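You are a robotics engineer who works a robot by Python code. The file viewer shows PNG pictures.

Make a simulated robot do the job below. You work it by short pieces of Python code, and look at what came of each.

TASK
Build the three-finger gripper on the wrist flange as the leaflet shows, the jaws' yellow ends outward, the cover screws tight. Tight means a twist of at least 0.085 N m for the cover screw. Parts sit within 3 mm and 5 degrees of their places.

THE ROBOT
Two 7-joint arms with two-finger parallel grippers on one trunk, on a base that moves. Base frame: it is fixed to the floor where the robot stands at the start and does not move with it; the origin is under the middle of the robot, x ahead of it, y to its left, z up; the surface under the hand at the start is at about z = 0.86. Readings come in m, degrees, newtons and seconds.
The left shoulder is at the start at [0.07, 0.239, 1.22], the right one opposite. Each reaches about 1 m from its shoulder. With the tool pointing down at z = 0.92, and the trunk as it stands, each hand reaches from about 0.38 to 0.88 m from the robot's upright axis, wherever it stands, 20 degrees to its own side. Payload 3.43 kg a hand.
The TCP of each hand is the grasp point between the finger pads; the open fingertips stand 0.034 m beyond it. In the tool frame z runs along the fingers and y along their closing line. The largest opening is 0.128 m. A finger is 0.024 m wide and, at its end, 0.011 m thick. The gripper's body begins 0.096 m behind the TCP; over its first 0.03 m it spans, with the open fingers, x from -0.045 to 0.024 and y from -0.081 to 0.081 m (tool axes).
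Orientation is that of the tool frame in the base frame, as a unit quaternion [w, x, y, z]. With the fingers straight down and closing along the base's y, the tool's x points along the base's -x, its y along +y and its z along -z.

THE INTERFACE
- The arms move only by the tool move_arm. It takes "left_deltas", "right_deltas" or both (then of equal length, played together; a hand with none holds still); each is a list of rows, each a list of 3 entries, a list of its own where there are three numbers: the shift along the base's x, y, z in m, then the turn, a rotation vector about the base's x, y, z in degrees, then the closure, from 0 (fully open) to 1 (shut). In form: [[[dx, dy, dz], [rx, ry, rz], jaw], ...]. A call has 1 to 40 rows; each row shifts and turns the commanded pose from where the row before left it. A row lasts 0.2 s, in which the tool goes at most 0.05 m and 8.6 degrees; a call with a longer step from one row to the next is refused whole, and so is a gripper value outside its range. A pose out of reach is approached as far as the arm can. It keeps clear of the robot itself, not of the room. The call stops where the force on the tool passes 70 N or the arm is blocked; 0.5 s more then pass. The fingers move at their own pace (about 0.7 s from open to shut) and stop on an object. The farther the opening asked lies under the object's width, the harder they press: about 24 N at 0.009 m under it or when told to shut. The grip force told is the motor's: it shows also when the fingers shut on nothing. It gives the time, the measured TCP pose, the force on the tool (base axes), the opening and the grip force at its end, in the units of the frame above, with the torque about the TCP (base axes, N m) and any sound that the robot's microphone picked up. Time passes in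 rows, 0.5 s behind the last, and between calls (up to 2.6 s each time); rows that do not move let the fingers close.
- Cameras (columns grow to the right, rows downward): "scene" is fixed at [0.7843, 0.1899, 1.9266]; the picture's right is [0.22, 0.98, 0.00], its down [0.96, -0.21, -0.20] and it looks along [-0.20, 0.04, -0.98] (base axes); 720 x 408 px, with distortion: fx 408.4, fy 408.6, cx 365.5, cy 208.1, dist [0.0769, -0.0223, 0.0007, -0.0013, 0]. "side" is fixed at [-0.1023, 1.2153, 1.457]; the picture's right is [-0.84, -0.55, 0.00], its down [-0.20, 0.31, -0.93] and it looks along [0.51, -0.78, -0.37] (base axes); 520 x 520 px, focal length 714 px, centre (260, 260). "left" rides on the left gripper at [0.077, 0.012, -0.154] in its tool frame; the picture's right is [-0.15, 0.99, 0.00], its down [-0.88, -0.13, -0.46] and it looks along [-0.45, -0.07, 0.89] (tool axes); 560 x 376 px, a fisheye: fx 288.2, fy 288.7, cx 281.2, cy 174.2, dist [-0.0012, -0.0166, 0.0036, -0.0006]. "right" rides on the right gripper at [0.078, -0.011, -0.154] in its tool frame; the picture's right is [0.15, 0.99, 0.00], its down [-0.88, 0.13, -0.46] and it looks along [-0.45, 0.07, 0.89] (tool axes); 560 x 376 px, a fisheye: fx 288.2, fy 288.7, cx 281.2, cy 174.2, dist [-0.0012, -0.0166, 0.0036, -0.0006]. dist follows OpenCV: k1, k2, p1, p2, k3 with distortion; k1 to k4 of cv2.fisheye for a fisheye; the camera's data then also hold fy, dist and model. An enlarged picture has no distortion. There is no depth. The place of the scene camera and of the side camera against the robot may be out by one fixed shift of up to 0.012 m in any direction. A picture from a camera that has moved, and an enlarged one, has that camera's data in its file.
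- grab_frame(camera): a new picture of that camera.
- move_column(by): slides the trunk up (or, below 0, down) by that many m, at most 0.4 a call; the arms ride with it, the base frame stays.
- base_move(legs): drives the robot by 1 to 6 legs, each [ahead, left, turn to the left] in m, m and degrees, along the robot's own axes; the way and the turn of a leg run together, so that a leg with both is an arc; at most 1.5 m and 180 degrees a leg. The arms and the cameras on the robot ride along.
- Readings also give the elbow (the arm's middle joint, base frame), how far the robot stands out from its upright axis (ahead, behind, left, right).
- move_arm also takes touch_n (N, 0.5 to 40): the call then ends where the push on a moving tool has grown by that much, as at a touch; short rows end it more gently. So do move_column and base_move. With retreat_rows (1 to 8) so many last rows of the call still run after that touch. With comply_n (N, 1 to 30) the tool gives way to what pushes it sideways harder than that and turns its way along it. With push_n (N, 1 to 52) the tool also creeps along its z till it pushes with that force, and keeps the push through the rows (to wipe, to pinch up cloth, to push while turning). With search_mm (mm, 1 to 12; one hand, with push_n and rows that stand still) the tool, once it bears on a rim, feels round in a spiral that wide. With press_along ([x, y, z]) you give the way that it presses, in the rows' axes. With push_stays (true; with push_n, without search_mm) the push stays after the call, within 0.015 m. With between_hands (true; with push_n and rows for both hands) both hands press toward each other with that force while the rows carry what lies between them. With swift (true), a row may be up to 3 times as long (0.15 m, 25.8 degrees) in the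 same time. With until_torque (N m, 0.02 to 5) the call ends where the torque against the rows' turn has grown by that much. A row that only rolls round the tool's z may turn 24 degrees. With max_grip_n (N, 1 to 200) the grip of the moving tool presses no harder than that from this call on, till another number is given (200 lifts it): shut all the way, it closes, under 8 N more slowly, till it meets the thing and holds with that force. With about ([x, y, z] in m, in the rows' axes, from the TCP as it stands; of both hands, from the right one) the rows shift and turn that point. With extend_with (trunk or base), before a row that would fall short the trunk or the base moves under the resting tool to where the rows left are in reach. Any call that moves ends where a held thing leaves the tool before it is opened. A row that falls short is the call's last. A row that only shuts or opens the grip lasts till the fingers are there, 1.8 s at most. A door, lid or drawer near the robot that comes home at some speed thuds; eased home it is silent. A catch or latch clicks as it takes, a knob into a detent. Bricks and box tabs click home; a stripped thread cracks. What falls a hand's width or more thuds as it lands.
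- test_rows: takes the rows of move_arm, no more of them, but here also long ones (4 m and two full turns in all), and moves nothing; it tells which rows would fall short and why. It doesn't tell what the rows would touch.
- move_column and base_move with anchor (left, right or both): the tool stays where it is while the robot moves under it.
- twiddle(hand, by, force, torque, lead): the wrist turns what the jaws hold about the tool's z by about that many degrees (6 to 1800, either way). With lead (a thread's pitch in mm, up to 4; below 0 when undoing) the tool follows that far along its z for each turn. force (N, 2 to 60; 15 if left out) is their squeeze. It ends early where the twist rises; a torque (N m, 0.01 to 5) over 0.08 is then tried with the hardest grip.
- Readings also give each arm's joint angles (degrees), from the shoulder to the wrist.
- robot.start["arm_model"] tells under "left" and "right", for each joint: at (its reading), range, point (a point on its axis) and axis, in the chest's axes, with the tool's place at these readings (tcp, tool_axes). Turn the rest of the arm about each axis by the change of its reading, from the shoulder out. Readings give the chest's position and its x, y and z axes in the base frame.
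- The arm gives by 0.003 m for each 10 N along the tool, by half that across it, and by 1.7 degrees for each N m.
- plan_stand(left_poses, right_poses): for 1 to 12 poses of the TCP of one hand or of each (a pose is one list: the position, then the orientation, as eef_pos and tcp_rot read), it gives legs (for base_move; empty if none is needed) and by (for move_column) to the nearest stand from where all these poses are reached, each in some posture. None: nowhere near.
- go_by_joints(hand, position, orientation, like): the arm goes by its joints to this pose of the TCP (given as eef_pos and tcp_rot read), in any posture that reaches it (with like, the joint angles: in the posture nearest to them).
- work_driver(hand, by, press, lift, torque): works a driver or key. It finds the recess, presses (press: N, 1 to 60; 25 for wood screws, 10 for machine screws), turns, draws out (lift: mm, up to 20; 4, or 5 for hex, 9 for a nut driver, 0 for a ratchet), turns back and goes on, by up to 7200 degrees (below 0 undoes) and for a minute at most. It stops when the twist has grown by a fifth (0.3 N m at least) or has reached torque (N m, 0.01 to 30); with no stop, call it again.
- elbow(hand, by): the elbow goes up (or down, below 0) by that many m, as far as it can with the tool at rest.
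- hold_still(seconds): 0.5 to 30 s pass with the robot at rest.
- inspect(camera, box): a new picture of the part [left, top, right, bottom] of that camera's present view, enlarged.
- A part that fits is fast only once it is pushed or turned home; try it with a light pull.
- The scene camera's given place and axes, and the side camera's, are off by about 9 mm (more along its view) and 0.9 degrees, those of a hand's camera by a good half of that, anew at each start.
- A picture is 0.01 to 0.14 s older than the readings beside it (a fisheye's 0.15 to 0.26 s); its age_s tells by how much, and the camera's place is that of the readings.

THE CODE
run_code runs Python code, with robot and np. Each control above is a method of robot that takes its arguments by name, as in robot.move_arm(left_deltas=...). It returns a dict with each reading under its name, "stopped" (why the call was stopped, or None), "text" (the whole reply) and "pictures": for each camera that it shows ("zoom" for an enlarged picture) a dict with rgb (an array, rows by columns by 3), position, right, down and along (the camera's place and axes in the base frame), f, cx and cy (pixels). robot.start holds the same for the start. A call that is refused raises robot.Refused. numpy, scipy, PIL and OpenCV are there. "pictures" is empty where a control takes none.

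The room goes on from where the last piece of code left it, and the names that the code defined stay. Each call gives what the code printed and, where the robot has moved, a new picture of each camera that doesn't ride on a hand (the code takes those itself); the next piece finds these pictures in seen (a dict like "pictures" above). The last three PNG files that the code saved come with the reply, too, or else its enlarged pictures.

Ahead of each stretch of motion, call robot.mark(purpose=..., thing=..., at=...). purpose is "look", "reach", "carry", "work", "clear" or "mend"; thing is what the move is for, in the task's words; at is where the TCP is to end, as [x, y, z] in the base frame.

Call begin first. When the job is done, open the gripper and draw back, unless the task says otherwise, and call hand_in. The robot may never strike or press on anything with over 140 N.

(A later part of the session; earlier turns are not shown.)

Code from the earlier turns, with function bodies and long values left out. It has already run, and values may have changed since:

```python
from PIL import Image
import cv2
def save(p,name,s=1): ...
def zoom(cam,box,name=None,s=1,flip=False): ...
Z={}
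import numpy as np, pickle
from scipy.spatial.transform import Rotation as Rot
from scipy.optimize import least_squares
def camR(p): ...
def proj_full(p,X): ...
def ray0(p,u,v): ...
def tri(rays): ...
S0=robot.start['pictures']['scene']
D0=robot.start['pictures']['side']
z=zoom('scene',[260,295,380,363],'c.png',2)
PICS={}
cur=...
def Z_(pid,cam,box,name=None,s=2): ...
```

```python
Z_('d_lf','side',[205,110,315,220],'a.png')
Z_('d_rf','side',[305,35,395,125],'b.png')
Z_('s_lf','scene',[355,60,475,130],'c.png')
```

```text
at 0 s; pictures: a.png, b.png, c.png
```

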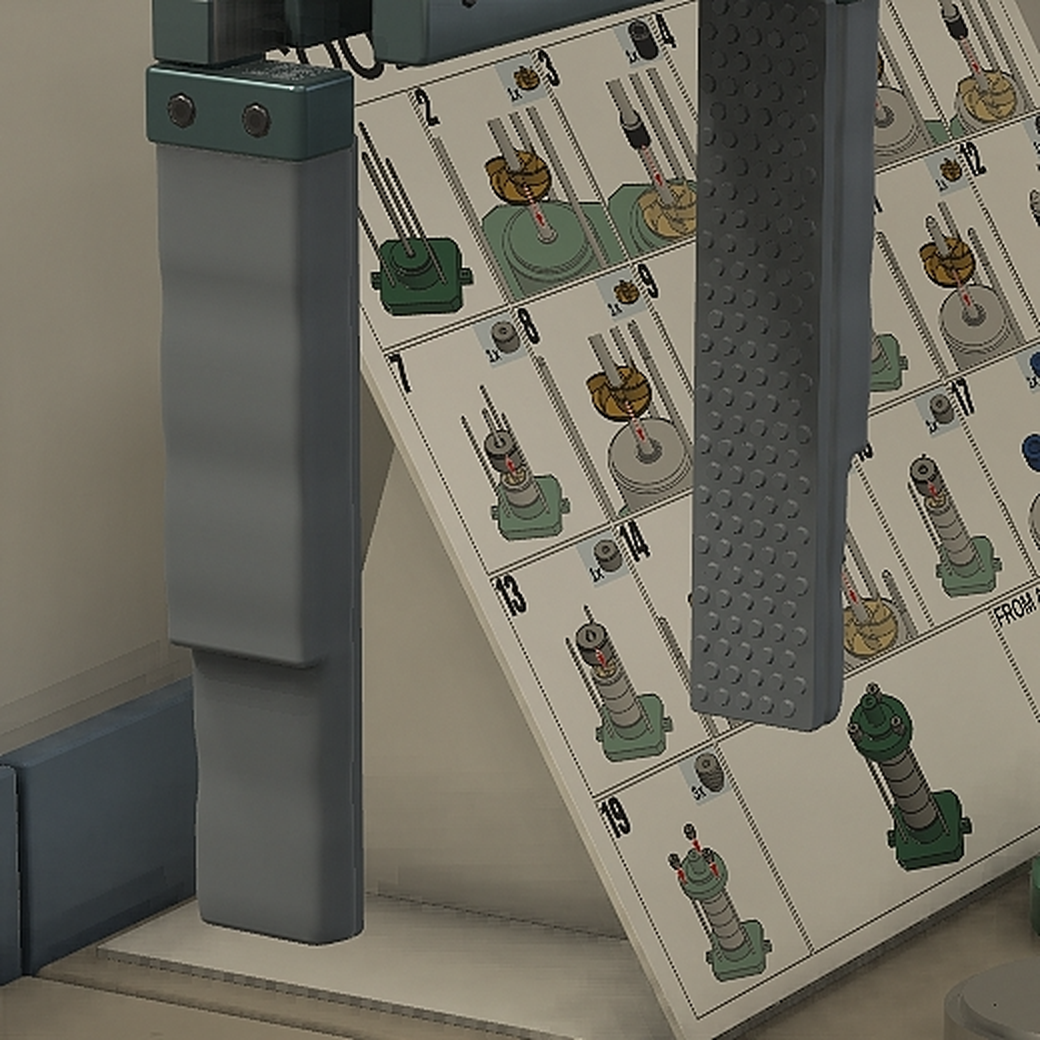

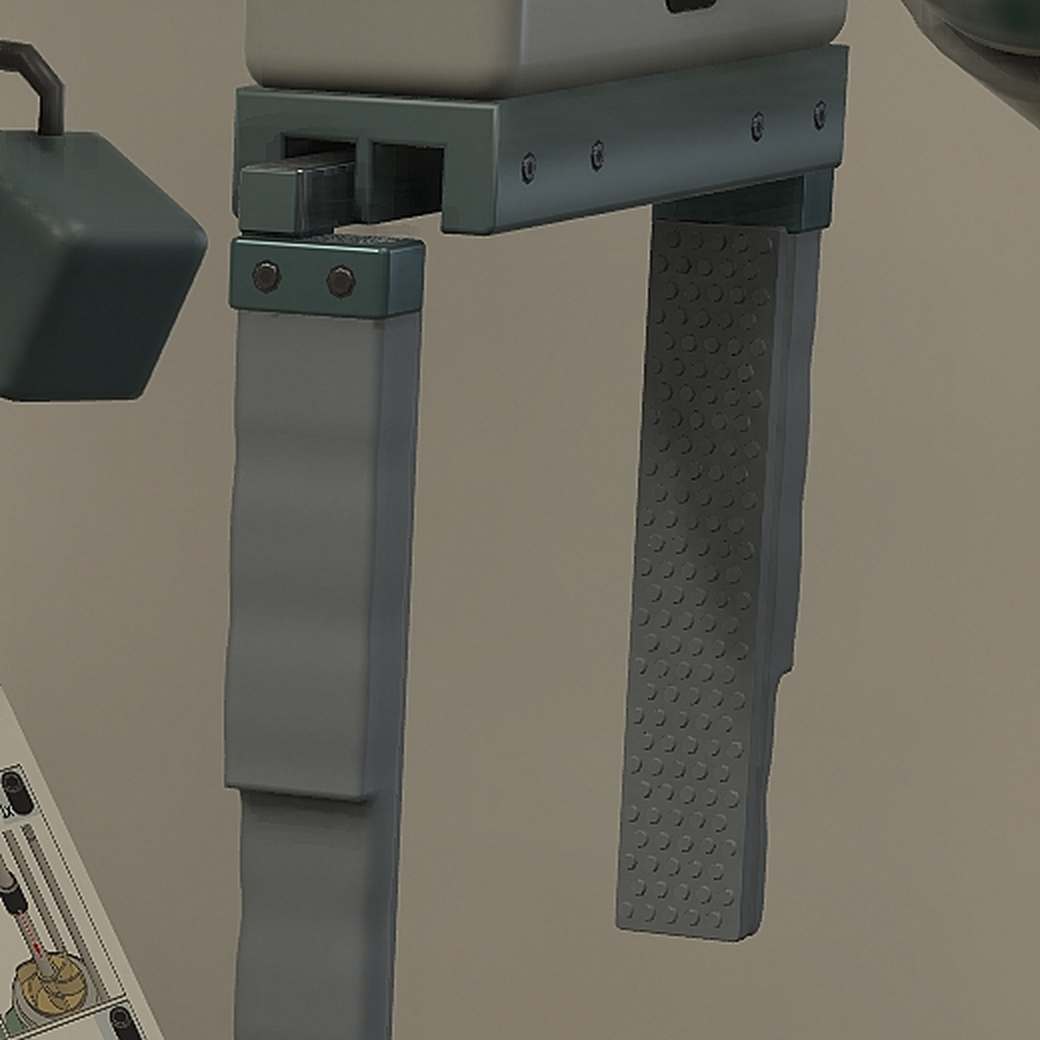

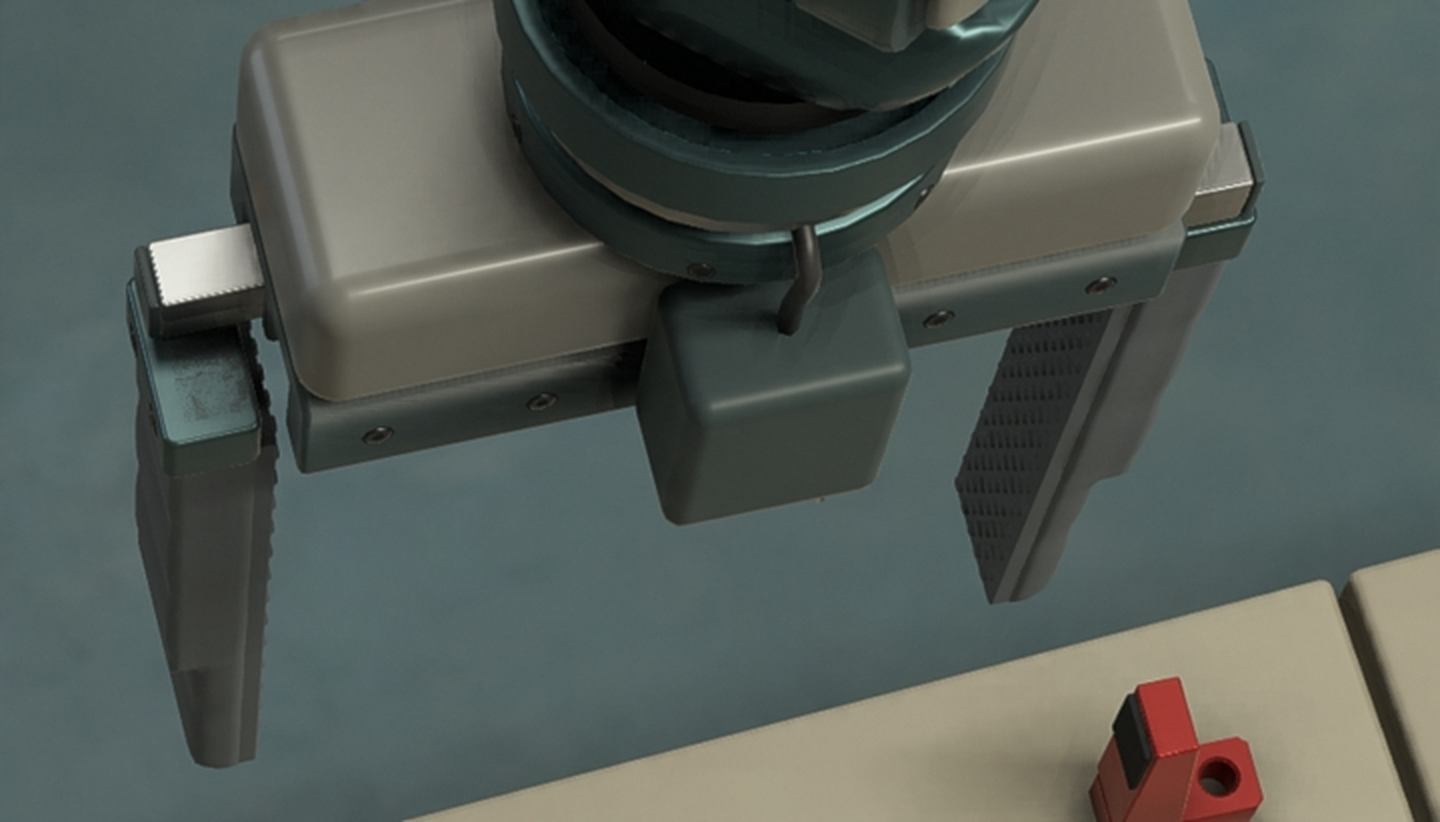

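```python
OBS=[]
def add(pid,**k):
    for n,uv in k.items(): OBS.append((pid,n,np.array(uv,float)/PICS[pid]['s']))
add('s_fl',h1=(672,160),h2=(497,207),h3=(624,331),boltL=(827,191),boltR=(379,313),d1=(567,118),d2=(716,262),d3=(510,317),pist=(597,591),jCb=(930,631),jCs=(932,578),jAb=(1035,25),bs1=(1275,253),bs2=(1218,419),bs3=(1396,387),bo1=(1178,302),bi1=(1221,317),bo2=(1400,262),bi2=(1366,292),bo3=(1330,474),bi3=(1320,428),p3=(143,215),s3=(186,381),y3=(216,542),y2=(70,582),s2=(43,420),knob=(118,758))
add('s_body',bs1=(623,560),bs2=(575,702),bs3=(725,675),bo1=(540,602),bi1=(578,616),bo2=(729,569),bi2=(700,594),bo3=(669,748),bi3=(661,709),jAs=(419,327),jAb=(419,367),jBb=(946,436),jBs=(985,458),f1=(577,189),f2=(828,103),spr=(1014,718))
add('l_fl',h1=(658,589),h2=(305,659),boltL=(1008,571),boltR=(147,740),d1=(425,491),d2=(760,794))
add('r_fl',h1=(721,589),h2=(387,556),h3=(472,853),d1=(595,440),d2=(684,797),d3=(307,761),boltL=(875,665),boltR=(54,585))
add('d_fl',h1=(712,512),h2=(818,434),h3=(604,433),boltL=(567,666),d1=(841,490),d2=(586,490),d3=(710,402),jCb=(107,453),jCs=(145,473),jAb=(511,741),jAs=(558,766),pist=(430,402),knob=(662,170),y3=(748,224),y2=(820,176),y1=(889,131),s3=(914,312),s2=(983,261),bo1=(117,642),bi1=(60,653),cc=(160,214),co1=(274,190),ci1=(233,198),co2=(149,262),ci2=(152,244),ci3=(90,199))
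add('d_body',bo3=(253,240),bi3=(291,254),bo1=(509,253),bi1=(458,262),bo2=(328,352),bi2=(341,327),bs2=(393,267),jBs=(102,582),jBb=(173,573),jAb=(858,341),jAs=(900,363),f1=(882,601),f3=(571,670),f2=(669,827),jCb=(500,86),jCs=(533,103),pist=(786,40))
add('d_rack',h1=(258,807),h2=(377,718),h3=(133,717),p3=(686,609),p2=(761,550),p1=(833,493),s3=(487,580),s2=(567,522),s1=(641,468),y3=(298,479),y2=(381,425),y1=(460,373),knob=(199,418),boltL=(90,984))
add('s_rack',p1=(626,114),p2=(783,72),p3=(940,31),s1=(673,299),s2=(830,256),s3=(987,214),y1=(698,481),y2=(859,436),y3=(1020,393),knob=(912,630),h2=(1330,21),boltR=(1199,138),d3=(1345,143))
add('r_rack',p1=(340,171),p2=(598,197),p3=(856,222),s1=(322,475),s2=(566,498),s3=(808,521),y1=(299,782),y2=(538,804),y3=(775,826),knob=(510,1033))
add('l_rack',p1=(399,404),p2=(581,367),p3=(766,329),s1=(544,603),s2=(715,570),s3=(890,537),y1=(622,822),y2=(790,792),y3=(961,761))
add('l_body',bs1=(523,397),bo1=(275,544),bi1=(373,583),bo2=(803,492),bi2=(711,550),bo3=(560,902),bi3=(555,814),bs3=(740,689),bs2=(342,725))
add('r_body',bo1=(217,717),bi1=(241,742),bo2=(409,751),bi2=(363,765),bo3=(222,886),bi3=(243,851),bs3=(306,823),jAs=(323,363),jAb=(286,412),jBb=(701,692),jBs=(713,727),f1=(584,239),f3=(696,412),spr=(489,924))
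add('l_fing',jAs=(134,775),jAb=(128,853),f1=(464,480),f3=(794,650))
add('s_cov',cc=(574,406),co1=(363,354),ci1=(438,372),co2=(726,243),ci2=(672,300),co3=(631,624),ci3=(610,546))
add('r_cov',cc=(534,619),co1=(346,517),ci1=(414,554),co2=(743,541),ci2=(668,570),co3=(512,795),ci3=(519,734))
FOBS=[] # pid, hand, sx, sy, opening, uv
def addf(pid,hand,sx,sy,uv,op=0.128): FOBS.append((pid,hand,sx,sy,op,np.array(uv,float)/PICS[pid]['s']))
addf('l_fl','left',1,-1,(641,652));addf('l_fl','left',-1,-1,(728,938));addf('l_fing','left',1,1,(795,902))
addf('d_lf','left',-1,-1,(692,712));addf('d_lf','left',1,-1,(812,729));addf('d_lf','left',1,1,(363,931))
addf('d_rf','right',-1,-1,(616,927));addf('d_rf','right',1,-1,(741,940))
addf('s_lf','left',-1,1,(990,603));addf('s_lf','left',1,1,(955,484));addf('s_lf','left',-1,-1,(255,759));addf('r_fl','right',1,1,(232,999))
SAMEZ=[['h1','h2','h3'],['d1','d2','d3'],['boltL','boltR'],['p1','p2','p3'],['s1','s2','s3'],['y1','y2','y3'],['bo1','bo2','bo3','bi1','bi2','bi3'],['bs1','bs2','bs3'],['jAb','jBb','jCb'],['jAs','jBs','jCs'],['f1','f2','f3'],['cc','co1','co2','co3','ci1','ci2','ci3']]
CAMS=['scene','side','left','right']
CAL={c:np.zeros(6) for c in CAMS}; FP=np.array([0.012,0.0,0.034]); PTS={}
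def q2R(q): return Rot.from_quat([q[1],q[2],q[3],q[0]]).as_matrix()
def campose(p,cal=None):
    cal=CAL[p['cam']] if cal is None else cal
    if '_R' not in p: p['_R']=camR(p)
    R=p['_R']; return np.array(p['position'])+R@cal[:3], R@Rot.from_rotvec(cal[3:]).as_matrix()
def proj(p,X,cal=None):
    o,R=campose(p,cal); c=(np.array(X)-o)@R
    return np.stack([p['f']*c[...,0]/c[...,2]+p['cx'],p['f']*c[...,1]/c[...,2]+p['cy']],-1)
def ray(p,u,v,s=None):
    if isinstance(p,str): p=PICS[p]
    s=p['s'] if s is None else s
    o,R=campose(p); d=R@np.array([(u/s-p['cx'])/p['f'],(v/s-p['cy'])/p['f'],1]); return o,d/np.linalg.norm(d)
def atz(p,u,v,z,s=None):
    o,d=ray(p,u,v,s); return o+d*(z-o[2])/d[2]
def BA(verbose=True):
    global FP
    names=sorted({n for _,n,_ in OBS}); idx={n:i for i,n in enumerate(names)}
    X0=[]
    for n in names:
        if n in PTS: X0.append(PTS[n])
        else: X0.append(tri([ray(pid,*uv,s=1) for pid,m,uv in OBS if m==n])[0])
    x0=np.concatenate([CAL[c] for c in CAMS]+[FP]+X0)
    byp={}
    for pid,n,uv in OBS: byp.setdefault(pid,[]).append((idx[n],uv))
    byp={k:(np.array([a for a,b in v]),np.array([b for a,b in v])) for k,v in byp.items()}
    def res(x,det=False):
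        cal={c:x[6*i:6*i+6] for i,c in enumerate(CAMS)}; fp=x[24:27]; X=x[27:].reshape(-1,3)
        r=[];D={}
        for pid,(ii,uv) in byp.items():
            p=PICS[pid]; e=proj(p,X[ii],cal[p['cam']])-uv; D[pid]=(ii,e); r.append(e.ravel()/p.get('sig',0.6))
        F=[]
        for pid,h,sx,sy,op,uv in FOBS:
            p=PICS[pid]; P,q=p['tcp'][h]; W=P+q2R(q)@np.array([sx*fp[0],sy*(op/2+fp[1]),fp[2]])
            e=proj(p,W,cal[p['cam']])-uv; F.append(e); r.append(e/(2.0 if p['cam'] in('left','right') else 1.5))
        for c in CAMS:
            k=1 if c in('scene','side') else 0.55
            r.append(cal[c][:3]/(0.009*k)); r.append(cal[c][3:]/np.radians(0.7*k))
        r.append((fp-np.array([0.012,0,0.034]))/0.0007)
        for g in SAMEZ:
            z=X[[idx[n] for n in g if n in idx],2]; r.append((z-z.mean())/0.0001)
        if det: return D,F
        return np.concatenate(r)
    s=least_squares(res,x0,x_scale=0.001,loss='soft_l1',f_scale=2)
    x=s.x
    for i,c in enumerate(CAMS): CAL[c]=x[6*i:6*i+6].copy()
    FP=x[24:27].copy()
    for n in names: PTS[n]=x[27+3*idx[n]:30+3*idx[n]].copy()
    D,F=res(x,True)
    if verbose:
        cov=np.linalg.inv(s.jac.T@s.jac); sd=np.sqrt(np.diag(cov))
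        for i,c in enumerate(CAMS): print(c,CAL[c][:3]*1000,np.degrees(CAL[c][3:]),'sd',sd[6*i:6*i+3]*1000)
        print('FP',FP*1000,'sd h1',sd[27+3*idx['h1']:30+3*idx['h1']]*1000)
        for pid,(ii,e) in D.items(): print(pid,round(float(np.sqrt((e**2).mean())),2),[(names[i],ee.round(1).tolist()) for i,ee in zip(ii,e) if np.abs(ee).max()>1.8])
        print([(f[0],e.round(1).tolist()) for f,e in zip(FOBS,F)])
BA()
for n in sorted(PTS): print(n,(PTS[n]*1000).round(1))
```

```text
scene [ 8.9598 -4.0086  1.6944] [-0.7123 -0.0589 -0.2138] sd [1.5587 2.156  1.2829]
side [4.6595 4.7852 8.3641] [-0.2008 -0.3015 -0.3076] sd [1.2781 1.2068 1.6277]
left [-2.2101  1.9378 -6.5307] [-0.1331  0.1821  0.0289] sd [0.3255 0.575  0.8006]
right [-1.7593 -1.698  -9.3328] [ 0.3286  0.1944 -0.258 ] sd [0.4027 0.5864 0.8366]
FP [11.8396  0.8629 34.1743] sd h1 [0.4209 0.3253 0.8388]
s_fl 0.23 []
s_body 0.28 []
l_fl 0.48 []
r_fl 0.35 []
d_fl 0.33 []
d_body 0.22 []
d_rack 0.29 []
s_rack 0.4 []
r_rack 0.46 []
l_rack 0.39 []
l_body 0.18 []
r_body 0.21 []
l_fing 0.2 []
s_cov 0.22 []
r_cov 0.17 []
[('l_fl', [0.3, 0.3]), ('l_fl', [0.2, -4.2]), ('l_fing', [0.7, 1.7]), ('d_lf', [-0.3, -1.3]), ('d_lf', [0.8, 1.3]), ('d_lf', [0.2, -0.5]), ('d_rf', [-0.4, -1.2]), ('d_rf', [-1.2, -0.8]), ('s_lf', [-0.4, 1.6]), ('s_lf', [-0.0, -1.5]), ('s_lf', [-0.4, 1.2]), ('r_fl', [-0.2, -0.9])]
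bi1 [615.6 371.4 899.3]
bi2 [617.5 421.6 899.2]
bi3 [659.9 394.9 899.3]
bo1 [607.1 357.9 899.2]
bo2 [609.9 435.6 899.3]
bo3 [676.  394.3 899.3]
boltL [536.  251.1 867.6]
boltR [545.   87.1 867.7]
bs1 [595.  397.3 885.4]
bs2 [647.5 364.1 885.4]
bs3 [650.1 426.4 885.4]
cc [848.2  38.4 865.1]
ci1 [835.7  12.3 865.1]
ci2 [832.   62.4 865.1]
ci3 [877.3  40.4 865.1]
co1 [828.8  -2.3 865.1]
co2 [823.   75.6 865.1]
co3 [893.4  41.7 865.1]
d1 [498.6 166.9 898.6]
d2 [559.5 206.7 898.6]
d3 [563.2 134.1 898.6]
f1 [430.9 420.2 871. ]
f2 [415.6 535.3 871. ]
f3 [478.8 493.2 871.1]
h1 [520.9 199.5 898.3]
h2 [524.1 137.1 898.4]
h3 [576.4 171.  898.3]
jAb [498.2 333.6 891.1]
jAs [480.8 337.8 890.9]
jBb [573.3 538.8 891. ]
jBs [585.8 552.2 890.9]
jCb [697.9 250.8 891. ]
jCs [680.3 255.4 890.9]
knob [681.1 -23.5 896.7]
p1 [504.3 -83.3 892.5]
p2 [501.7 -33.4 892.4]
p3 [498.9  16.6 892.4]
pist [658.9 143.  877.8]
s1 [564.2 -79.9 888.6]
s2 [561.4 -30.1 888.7]
s3 [558.7  19.9 888.7]
spr [691.1 541.3 871. ]
y1 [624.1 -76.6 906.5]
y2 [621.4 -26.7 906.5]
y3 [618.7  23.2 906.5]
at 0 s; pictures: none, as the robot has not moved
```

```python
FC=(PTS['h1']+PTS['h2']+PTS['h3'])/3
def ang(v): return np.degrees(np.arctan2(v[1],v[0]))
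print('FC',FC,[ (ang(PTS[h]-FC).round(2),np.linalg.norm(PTS[h]-FC).round(4)) for h in('h1','h2','h3')])
BC=np.mean([PTS[k] for k in('bo1','bo2','bo3','bi1','bi2','bi3')],0)
print('BC',BC,[ (h,ang(PTS[h]-BC).round(2),np.linalg.norm((PTS[h]-BC)[:2]).round(4)) for h in('bo1','bo2','bo3','bi1','bi2','bi3','bs1','bs2','bs3')])
CC=np.mean([PTS[k] for k in('co1','co2','co3','ci1','ci2','ci3')],0)
print('CC',CC,[ (h,ang(PTS[h]-CC).round(2),np.linalg.norm((PTS[h]-CC)[:2]).round(4)) for h in('co1','co2','co3','ci1','ci2','ci3')])
for j in 'ABC': print(j,ang(PTS['j%sb'%j]-PTS['j%ss'%j]),np.linalg.norm(PTS['j%sb'%j]-PTS['j%ss'%j]))
def T(*a):
    X,e=tri([ray(a[i],*a[i+1]) for i in range(0,len(a),2)]); return (X*1000).round(1),(np.array(e)*1000).round(2)
def onaxis(pid,uv,xy):
    o,d=ray(pid,*uv); t=np.dot(np.array(xy[:2])-o[:2],d[:2])/np.dot(d[:2],d[:2]); X=o+t*d
    return round(X[2]*1000,1), round(float(np.cross(np.r_[d[:2]/np.linalg.norm(d[:2]),0],X-np.r_[xy[:2],X[2]])[2])*1000,2)
print('rack hole p3',onaxis('d_rack',(684,669),PTS['p3']),onaxis('d_rack',(664,669),PTS['p3']),onaxis('d_rack',(704,669),PTS['p3']))
print('pin sides',onaxis('d_rack',(671,640),PTS['p3']),onaxis('d_rack',(699,640),PTS['p3']))
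print('screw head',onaxis('d_rack',(470,598),PTS['s3']),onaxis('d_rack',(504,598),PTS['s3']),onaxis('d_rack',(487,623),PTS['s3']))
print('ypin',onaxis('d_rack',(276,542),PTS['y3']),onaxis('d_rack',(319,542),PTS['y3']),onaxis('d_rack',(283,565),PTS['y3']),onaxis('d_rack',(310,565),PTS['y3']))
print('knob',onaxis('d_rack',(156,447),PTS['knob']),onaxis('d_rack',(243,447),PTS['knob']),onaxis('d_rack',(176,482),PTS['knob']),onaxis('d_rack',(220,482),PTS['knob']))
print('pist',onaxis('d_fl',(394,433),PTS['pist']),onaxis('d_fl',(466,433),PTS['pist']),onaxis('d_fl',(380,440),PTS['pist']),onaxis('d_fl',(480,440),PTS['pist']))
print('leaflet corners',[ (atz('s_cov',1163,821,z)*1000).round() for z in (0.86,1.0)])
Z_('d_j','side',[205,320,292,407],'a.png')
Z_('d_spr','side',[55,325,142,412],'b.png')
Z_('d_rk2','side',[255,215,342,302],'c.png')
```

```text
FC [0.5405 0.1692 0.8983] [(np.float64(122.87), np.float64(0.0361)), (np.float64(-116.92), np.float64(0.036)), (np.float64(2.88), np.float64(0.036))]
BC [0.631  0.396  0.8993] [('bo1', np.float64(-122.11), np.float64(0.0449)), ('bo2', np.float64(118.03), np.float64(0.045)), ('bo3', np.float64(-2.16), np.float64(0.045)), ('bi1', np.float64(-122.11), np.float64(0.029)), ('bi2', np.float64(117.73), np.float64(0.029)), ('bi3', np.float64(-2.1), np.float64(0.0289)), ('bs1', np.float64(177.89), np.float64(0.036)), ('bs2', np.float64(-62.56), np.float64(0.0359)), ('bs3', np.float64(57.89), np.float64(0.0359))]
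CC [0.8484 0.0383 0.8651] [('co1', np.float64(-115.7), np.float64(0.0451)), ('co2', np.float64(124.28), np.float64(0.045)), ('co3', np.float64(4.28), np.float64(0.0451)), ('ci1', np.float64(-115.87), np.float64(0.029)), ('ci2', np.float64(124.24), np.float64(0.0291)), ('ci3', np.float64(4.11), np.float64(0.029))]
A -13.477756866490816 0.017954740453711378
B -132.98477720728647 0.018249542279566745
C -14.455056137141828 0.018094536367093912
rack hole p3 (np.float64(875.1), -0.3) (np.float64(874.8), 5.1) (np.float64(875.4), -5.7)
pin sides (np.float64(883.5), 3.57) (np.float64(883.9), -3.98)
screw head (np.float64(883.0), 4.57) (np.float64(883.3), -4.81) (np.float64(875.7), -0.34)
ypin (np.float64(887.3), 5.68) (np.float64(887.5), -6.43) (np.float64(880.3), 3.6) (np.float64(880.5), -4.02)
knob (np.float64(887.7), 12.75) (np.float64(887.9), -12.88) (np.float64(876.6), 6.77) (np.float64(876.7), -6.22)
pist (np.float64(867.6), 11.13) (np.float64(867.3), -11.04) (np.float64(865.4), 15.47) (np.float64(865.0), -15.34)
leaflet corners [array([955., 140., 860.]), array([ 932.,  148., 1000.])]
at 0 s; pictures: a.png, b.png, c.png
```

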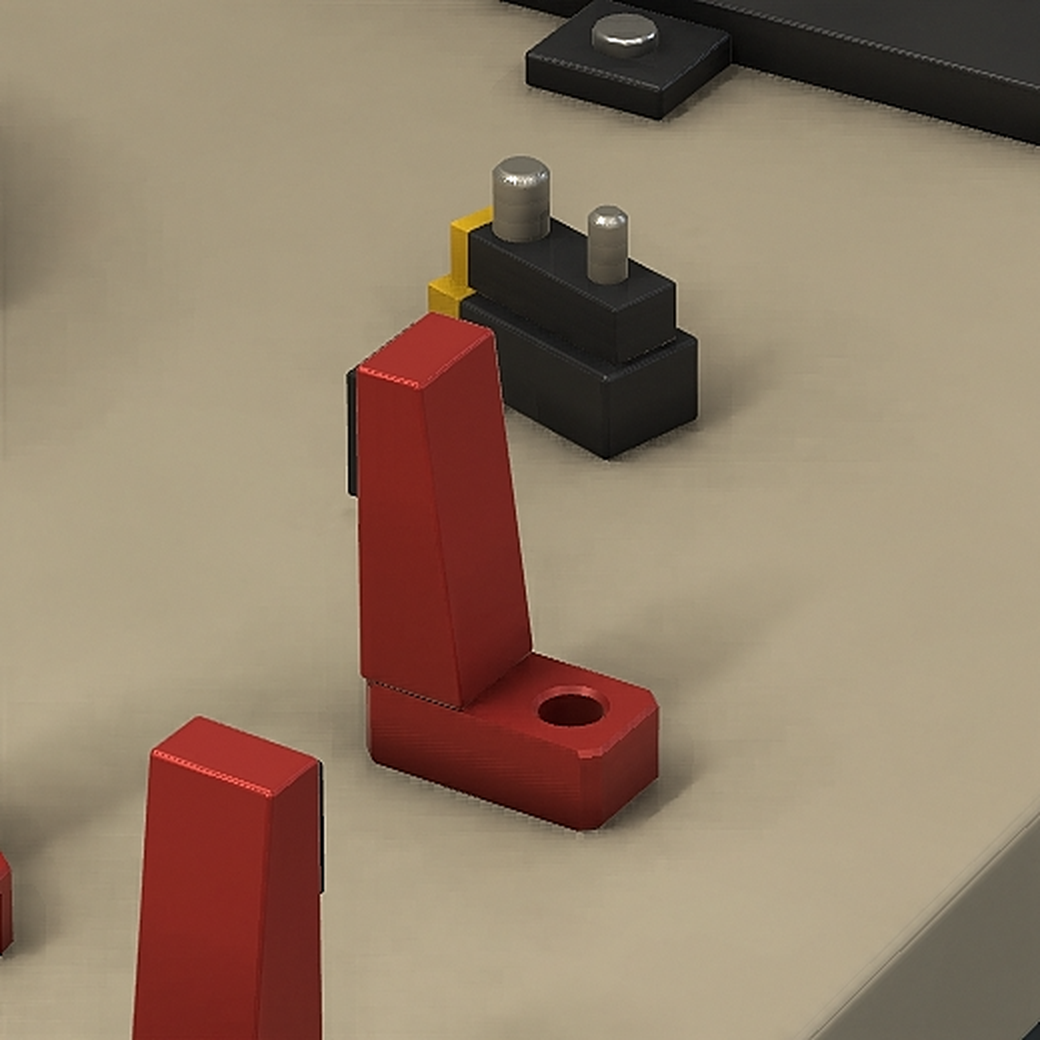

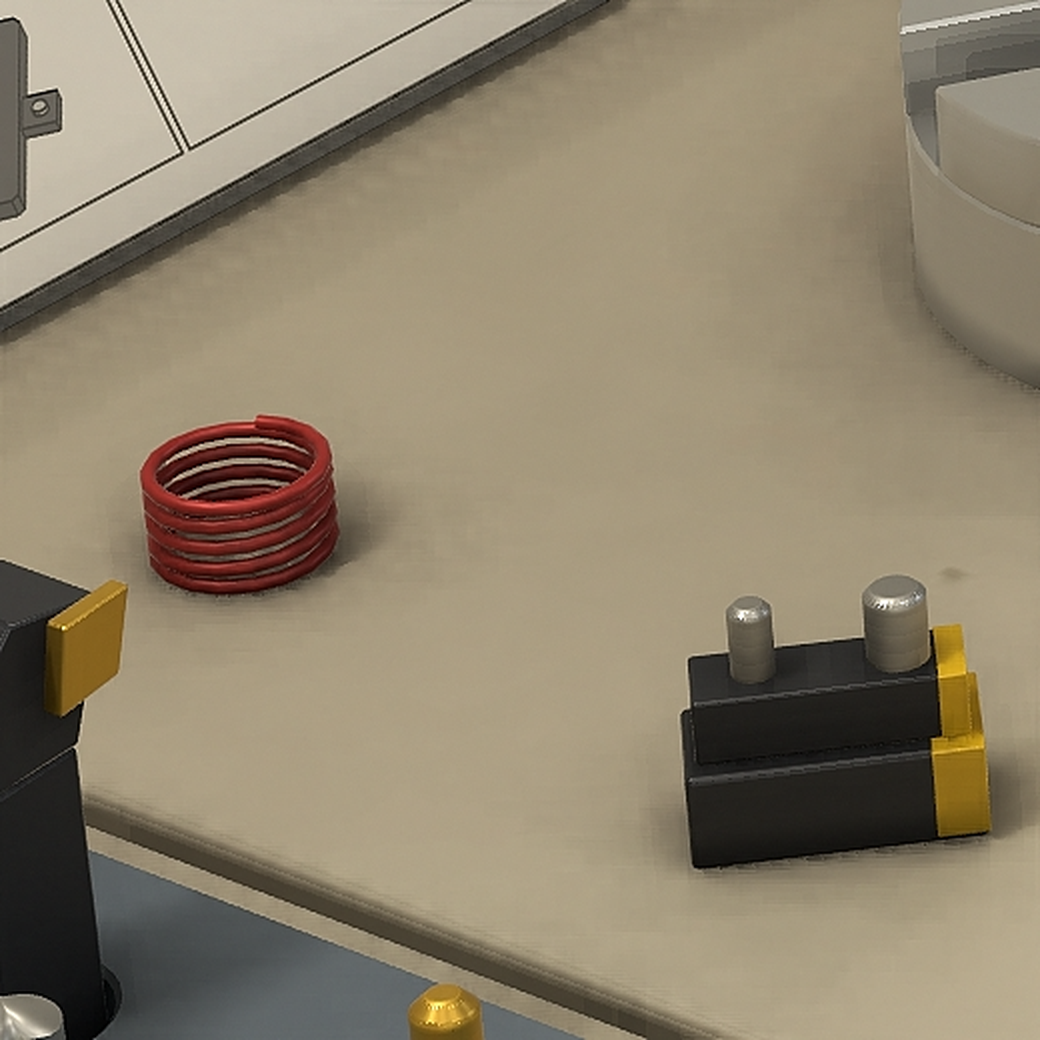

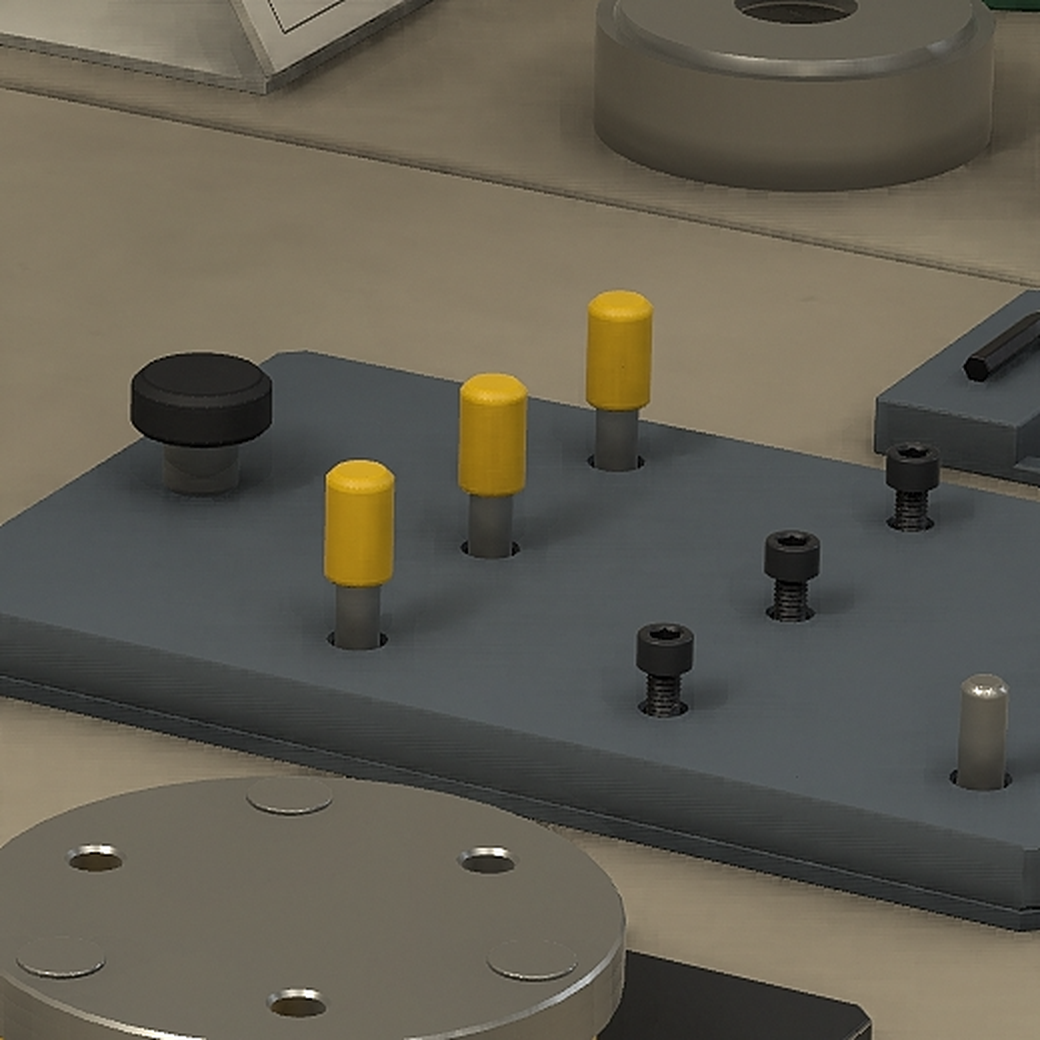

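```python
R0=np.diag([-1.,1,-1]); TIP=0.034
def Ryaw(y): return Rot.from_euler('z',y,degrees=True).as_matrix()@R0
def R2q(R):
    q=Rot.from_matrix(R).as_quat(); return np.r_[q[3],q[:3]]
def yawof(R): return np.degrees(np.arctan2(-R[1,0],-R[0,0]))
def tilt(R): return np.degrees(Rot.from_matrix(R@Ryaw(yawof(R)).T).as_rotvec())[:2]
JAW={'left':0.,'right':0.}; LAST=robot.start
def J(op): return float(np.clip(1-op/0.128,0,1))
def upd(r,show=None):
    global LAST
    LAST=r
    for h in('left','right'):
        if h+'_eef_pos' in r: cur[h]=(np.array(r[h+'_eef_pos']),np.array(r[h+'_tcp_rot']))
    for h in (show or []):
        R=q2R(cur[h][1])
        print(h[0],'t',r.get('time'),'pos',(cur[h][0]*1000).round(1),'yaw %.2f'%yawof(R),'tilt',tilt(R).round(2),'F',r[h+'_wrist_force'],'T',r[h+'_wrist_torque'],'op',r[h+'_opening'],'g',r[h+'_grasp_force'],'stop:',r['stopped'])
    extra=[l for l in r['text'].split('\n') if not any(l.startswith(k) for k in('time','left_','right_','trunk travel','robot x','stands out','chest'))]
    if extra and show: print('   >>',' | '.join(extra))
    return r
def curve(pts,rad):
    pts=[np.array(p,float) for p in pts]; out=[pts[0]]; ix=[0]
    for i in range(1,len(pts)-1):
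        a,b,c=pts[i-1],pts[i],pts[i+1]; la=np.linalg.norm(b-a); lc=np.linalg.norm(c-b)
        ra=min(rad,la*0.5); rc=min(rad*1.5,lc*0.5) if la<lc else min(rad,lc*0.5)
        if la>lc: ra=min(rad*1.5,la*0.5)
        p0=b+(a-b)/max(la,1e-9)*ra; p2=b+(c-b)/max(lc,1e-9)*rc
        for k,t in enumerate(np.linspace(0,1,11)):
            out.append((1-t)**2*p0+2*t*(1-t)*b+t*t*p2)
            if k==5: ix.append(len(out)-1)
    out.append(pts[-1]); ix.append(len(out)-1)
    out=np.array(out); s=np.r_[0,np.cumsum(np.linalg.norm(np.diff(out,axis=0),axis=1))]
    return out,s,s[ix]
def plan(h,pts,yaw=None,jaw=None,v=0.04,rad=0.03,n=None,span=None,jspan=None,R1=None,start=None,acc=0.012):
    # smooth path from the present pose through pts; the turn runs over the span of legs, the fingers over jspan
    P0=cur[h][0] if start is None else start[0]; Ra=q2R(cur[h][1]) if start is None else start[1]
    out,s,sk=curve([P0]+list(pts),rad); L=max(s[-1],1e-9)
    y0=yawof(Ra)
    if R1 is None:
        y1=y0 if yaw is None else yaw
        y0=y0+360*np.round((YAW.get(h,y0)-y0)/360)
        if yaw is None: y1=y0
        E0=Rot.from_matrix(Ra@Ryaw(y0).T).as_rotvec()
        Rf=lambda f: Rot.from_rotvec(E0*(1-f)).as_matrix()@Ryaw(y0+(y1-y0)*f); dy=abs(y1-y0)
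    else:
        rv=Rot.from_matrix(R1@Ra.T).as_rotvec(); Rf=lambda f: Rot.from_rotvec(rv*f).as_matrix()@Ra; dy=np.degrees(np.linalg.norm(rv))
    a,b=(0,L) if span is None else (sk[span[0]],sk[span[1]])
    ja,jb=(0,L) if jspan is None else (sk[jspan[0]],sk[jspan[1]])
    ss=np.linspace(0,L,401); f=np.clip((ss-a)/max(b-a,1e-9),0,1); fs=0.5*f+0.5*(f*f*(3-2*f))
    ds=L/400; vlim=np.minimum(v,7.8/np.maximum(np.gradient(fs*dy,ds),1e-9))
    vv=vlim.copy(); vv[0]=vv[-1]=0
    for i in range(1,401): vv[i]=min(vv[i],np.sqrt(vv[i-1]**2+2*acc*ds))
    for i in range(399,-1,-1): vv[i]=min(vv[i],np.sqrt(vv[i+1]**2+2*acc*ds))
    t=np.r_[0,np.cumsum(2*ds/(vv[1:]+vv[:-1]))]
    N=max(1,int(np.ceil(t[-1]))); N=N if n is None else max(N,n)
    sq=np.interp(np.linspace(0,t[-1],N+1),t,ss)
    Pq=np.stack([np.interp(sq,s,out[:,k]) for k in range(3)],1); fq=np.interp(sq,ss,fs)
    j0=JAW[h]; j1=j0 if jaw is None else jaw
    rows=[]
    for i in range(N):
        rv=np.degrees(Rot.from_matrix(Rf(fq[i+1])@Rf(fq[i]).T).as_rotvec())
        jf=np.clip((sq[i+1]-ja)/max(jb-ja,1e-9),0,1)
        rows.append([(Pq[i+1]-Pq[i]).tolist(),rv.tolist(),float(j0+(j1-j0)*jf)])
    return rows
YAW={'left':0.,'right':0.}
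def run(left=None,right=None,quiet=False,**k):
    kw={}
    if left and right:
        n=max(len(left),len(right))
        left=left+[[[0,0,0],[0,0,0],left[-1][2]]]*(n-len(left)); right=right+[[[0,0,0],[0,0,0],right[-1][2]]]*(n-len(right))
    if left: kw['left_deltas']=left
    if right: kw['right_deltas']=right
    r=robot.move_arm(**kw,**k)
    hs=[h for h,x in(('left',left),('right',right)) if x]
    upd(r,None if quiet else hs)
    for h,x in(('left',left),('right',right)):
        if x:
            JAW[h]=x[-1][2]; y=yawof(q2R(cur[h][1])); ye=YAW[h]+sum(q[1][2] for q in x); YAW[h]=y+360*np.round((ye-y)/360)
    return r
def go(h,pts,yaw=None,jaw=None,opts={},**k): return run(**{h:plan(h,pts,yaw,jaw,**k)},**opts)
def still(h,n,jaw=None): return [[[0,0,0],[0,0,0],JAW[h] if jaw is None else jaw]]*n
def P3(xy,z): return np.array([xy[0],xy[1],z])
rr=plan('right',[P3(PTS['p3'],1.03),P3(PTS['p3'],0.8924+TIP+0.02)],0,J(0.03),rad=0.06)
ll=plan('left',[P3(BC,1.08)],27.9,0,n=len(rr))
print(len(rr),len(ll)); print(robot.test_rows(left_deltas=ll,right_deltas=rr)['text'])
rr2=rr+plan('right',[P3(PTS['h1'],0.95)],0,start=(P3(PTS['p3'],0.9464),Ryaw(0)))
print(robot.test_rows(right_deltas=rr2)['text'])
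```

```text
11 11
every row is in reach
every row is in reach
at 0 s; pictures: scene, side
```

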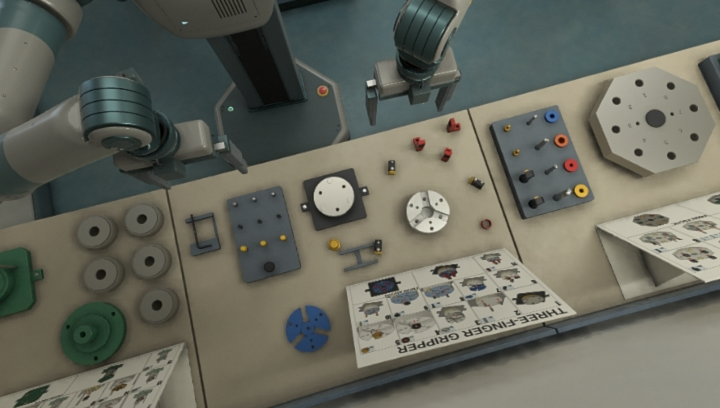

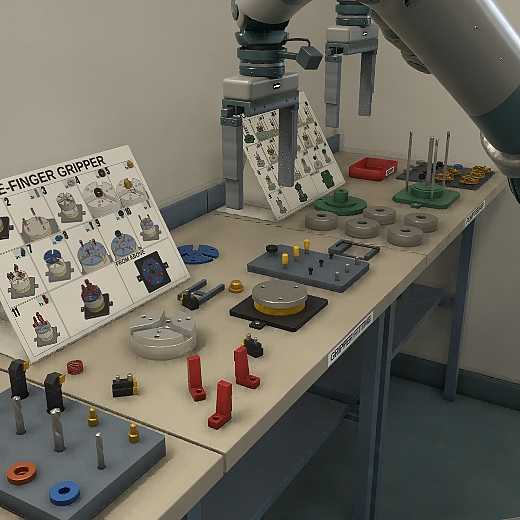

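```python
def mark(p,t,at): robot.mark(purpose=p,thing=t,at=[float(a) for a in at])
mark('reach','dowel pin',P3(PTS['p3'],0.9464))
r=run(ll,rr)
print(P3(PTS['p3'],0.9464),r['left_joint angles'],r['right_joint angles'],r['chest position'])
def fullpic(cam):
    if cam=='scene': return S0
    if cam=='side': return D0
    return robot.grab_frame(camera=cam)['pictures'][cam]
def look(pid,cam,X,half=None,name=None,s=2,mag=6):
    # enlarged picture centred on the point X
    p=fullpic(cam); q=dict(p); q['cam']=cam; o,R=campose(q)
    q['position']=o; q['right'],q['down'],q['along']=R.T
    u,v=proj_full(q,X); H,W=p['rgb'].shape[:2]
    hw={'scene':360,'side':260}.get(cam,280)/mag; hh=hw*(408/720 if cam=='scene' else 0.8 if cam!='side' else 1)
    u=np.clip(u,hw,W-hw); v=np.clip(v,hh,H-hh)
    return Z_(pid,cam,[round(u-hw),round(v-hh),round(u+hw),round(v+hh)],name,s)
def over(pid,name,polys=[],pts=[],s=2,crop=None):
    p=PICS[pid]; im=np.array(Image.fromarray(p['rgb']).resize((p['rgb'].shape[1]*s,p['rgb'].shape[0]*s),Image.LANCZOS))
    for i,poly in enumerate(polys):
        col=(0,255,0)
        if isinstance(poly,tuple): poly,col=poly
        uv=(proj(p,poly)*s-0.5)*16
        cv2.polylines(im,[uv.round().astype(np.int32)],True,col,1,cv2.LINE_AA,4)
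    for X in pts:
        u,v=(proj(p,X)*s-0.5).round().astype(int); cv2.drawMarker(im,(int(u),int(v)),(255,0,255),cv2.MARKER_CROSS,10,1)
    if crop: im=im[crop[1]:crop[3],crop[0]:crop[2]]
    Image.fromarray(im).save(name)
def circ(C,r,R=np.eye(3)):
    t=np.linspace(0,2*np.pi,40,endpoint=False); return np.array(C)+np.stack([r*np.cos(t),r*np.sin(t),0*t],1)@R.T
def tool(h,v): return cur[h][0]+np.array(v)@q2R(cur[h][1]).T
def pads(h):
    op=LAST[h+'_opening']
    return [(tool(h,[[-FP[0],s*(op/2+FP[1]),FP[2]],[FP[0],s*(op/2+FP[1]),FP[2]],[FP[0],s*(op/2+FP[1]),0.0],[-FP[0],s*(op/2+FP[1]),0.0]]),(0,200,255)) for s in(1,-1)]
look('r1','right',PTS['p3']+[0,0,0.01],mag=4); over('r1','a.png',pads('right'),[PTS[k] for k in('p3','s3','y3')])
look('r1b','right',PTS['h2'],mag=4); over('r1b','b.png',[],[PTS[k] for k in('h1','h2','h3','d1','d2','d3','boltR')])
look('d1','side',PTS['p3']+[0,0,0.02]); over('d1','c.png',pads('right'),[PTS[k] for k in('p3','p2','s3')])
```

```text
l t 3.9 pos [ 630.9  394.8 1081.8] yaw 28.13 tilt [-0.03  0.11] F [-0.5, -0.2, -0.3] T [0.0, -0.01, 0.01] op 0.128 g 0.0 stop: None
r t 3.9 pos [495.7  15.8 947.8] yaw -0.11 tilt [0.   0.23] F [-0.2, -0.1, -0.1] T [0.0, -0.03, 0.04] op 0.0295 g 0.1 stop: None
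   >> left joints allow a turn about the tool's z of: [230.0, -120.0] | right joints allow a turn about the tool's z of: [260.0, -80.0]
[0.4989 0.0166 0.9464] [-45.6, 139.1, 30.8, 91.2, 124.3, -66.9, 53.8] [88.9, 15.5, -94.0, 110.8, -92.6, 86.4, -84.4] [0.0046, 0.0024, 1.2214]
at 4 s; pictures: scene, side, a.png, b.png, c.png
```

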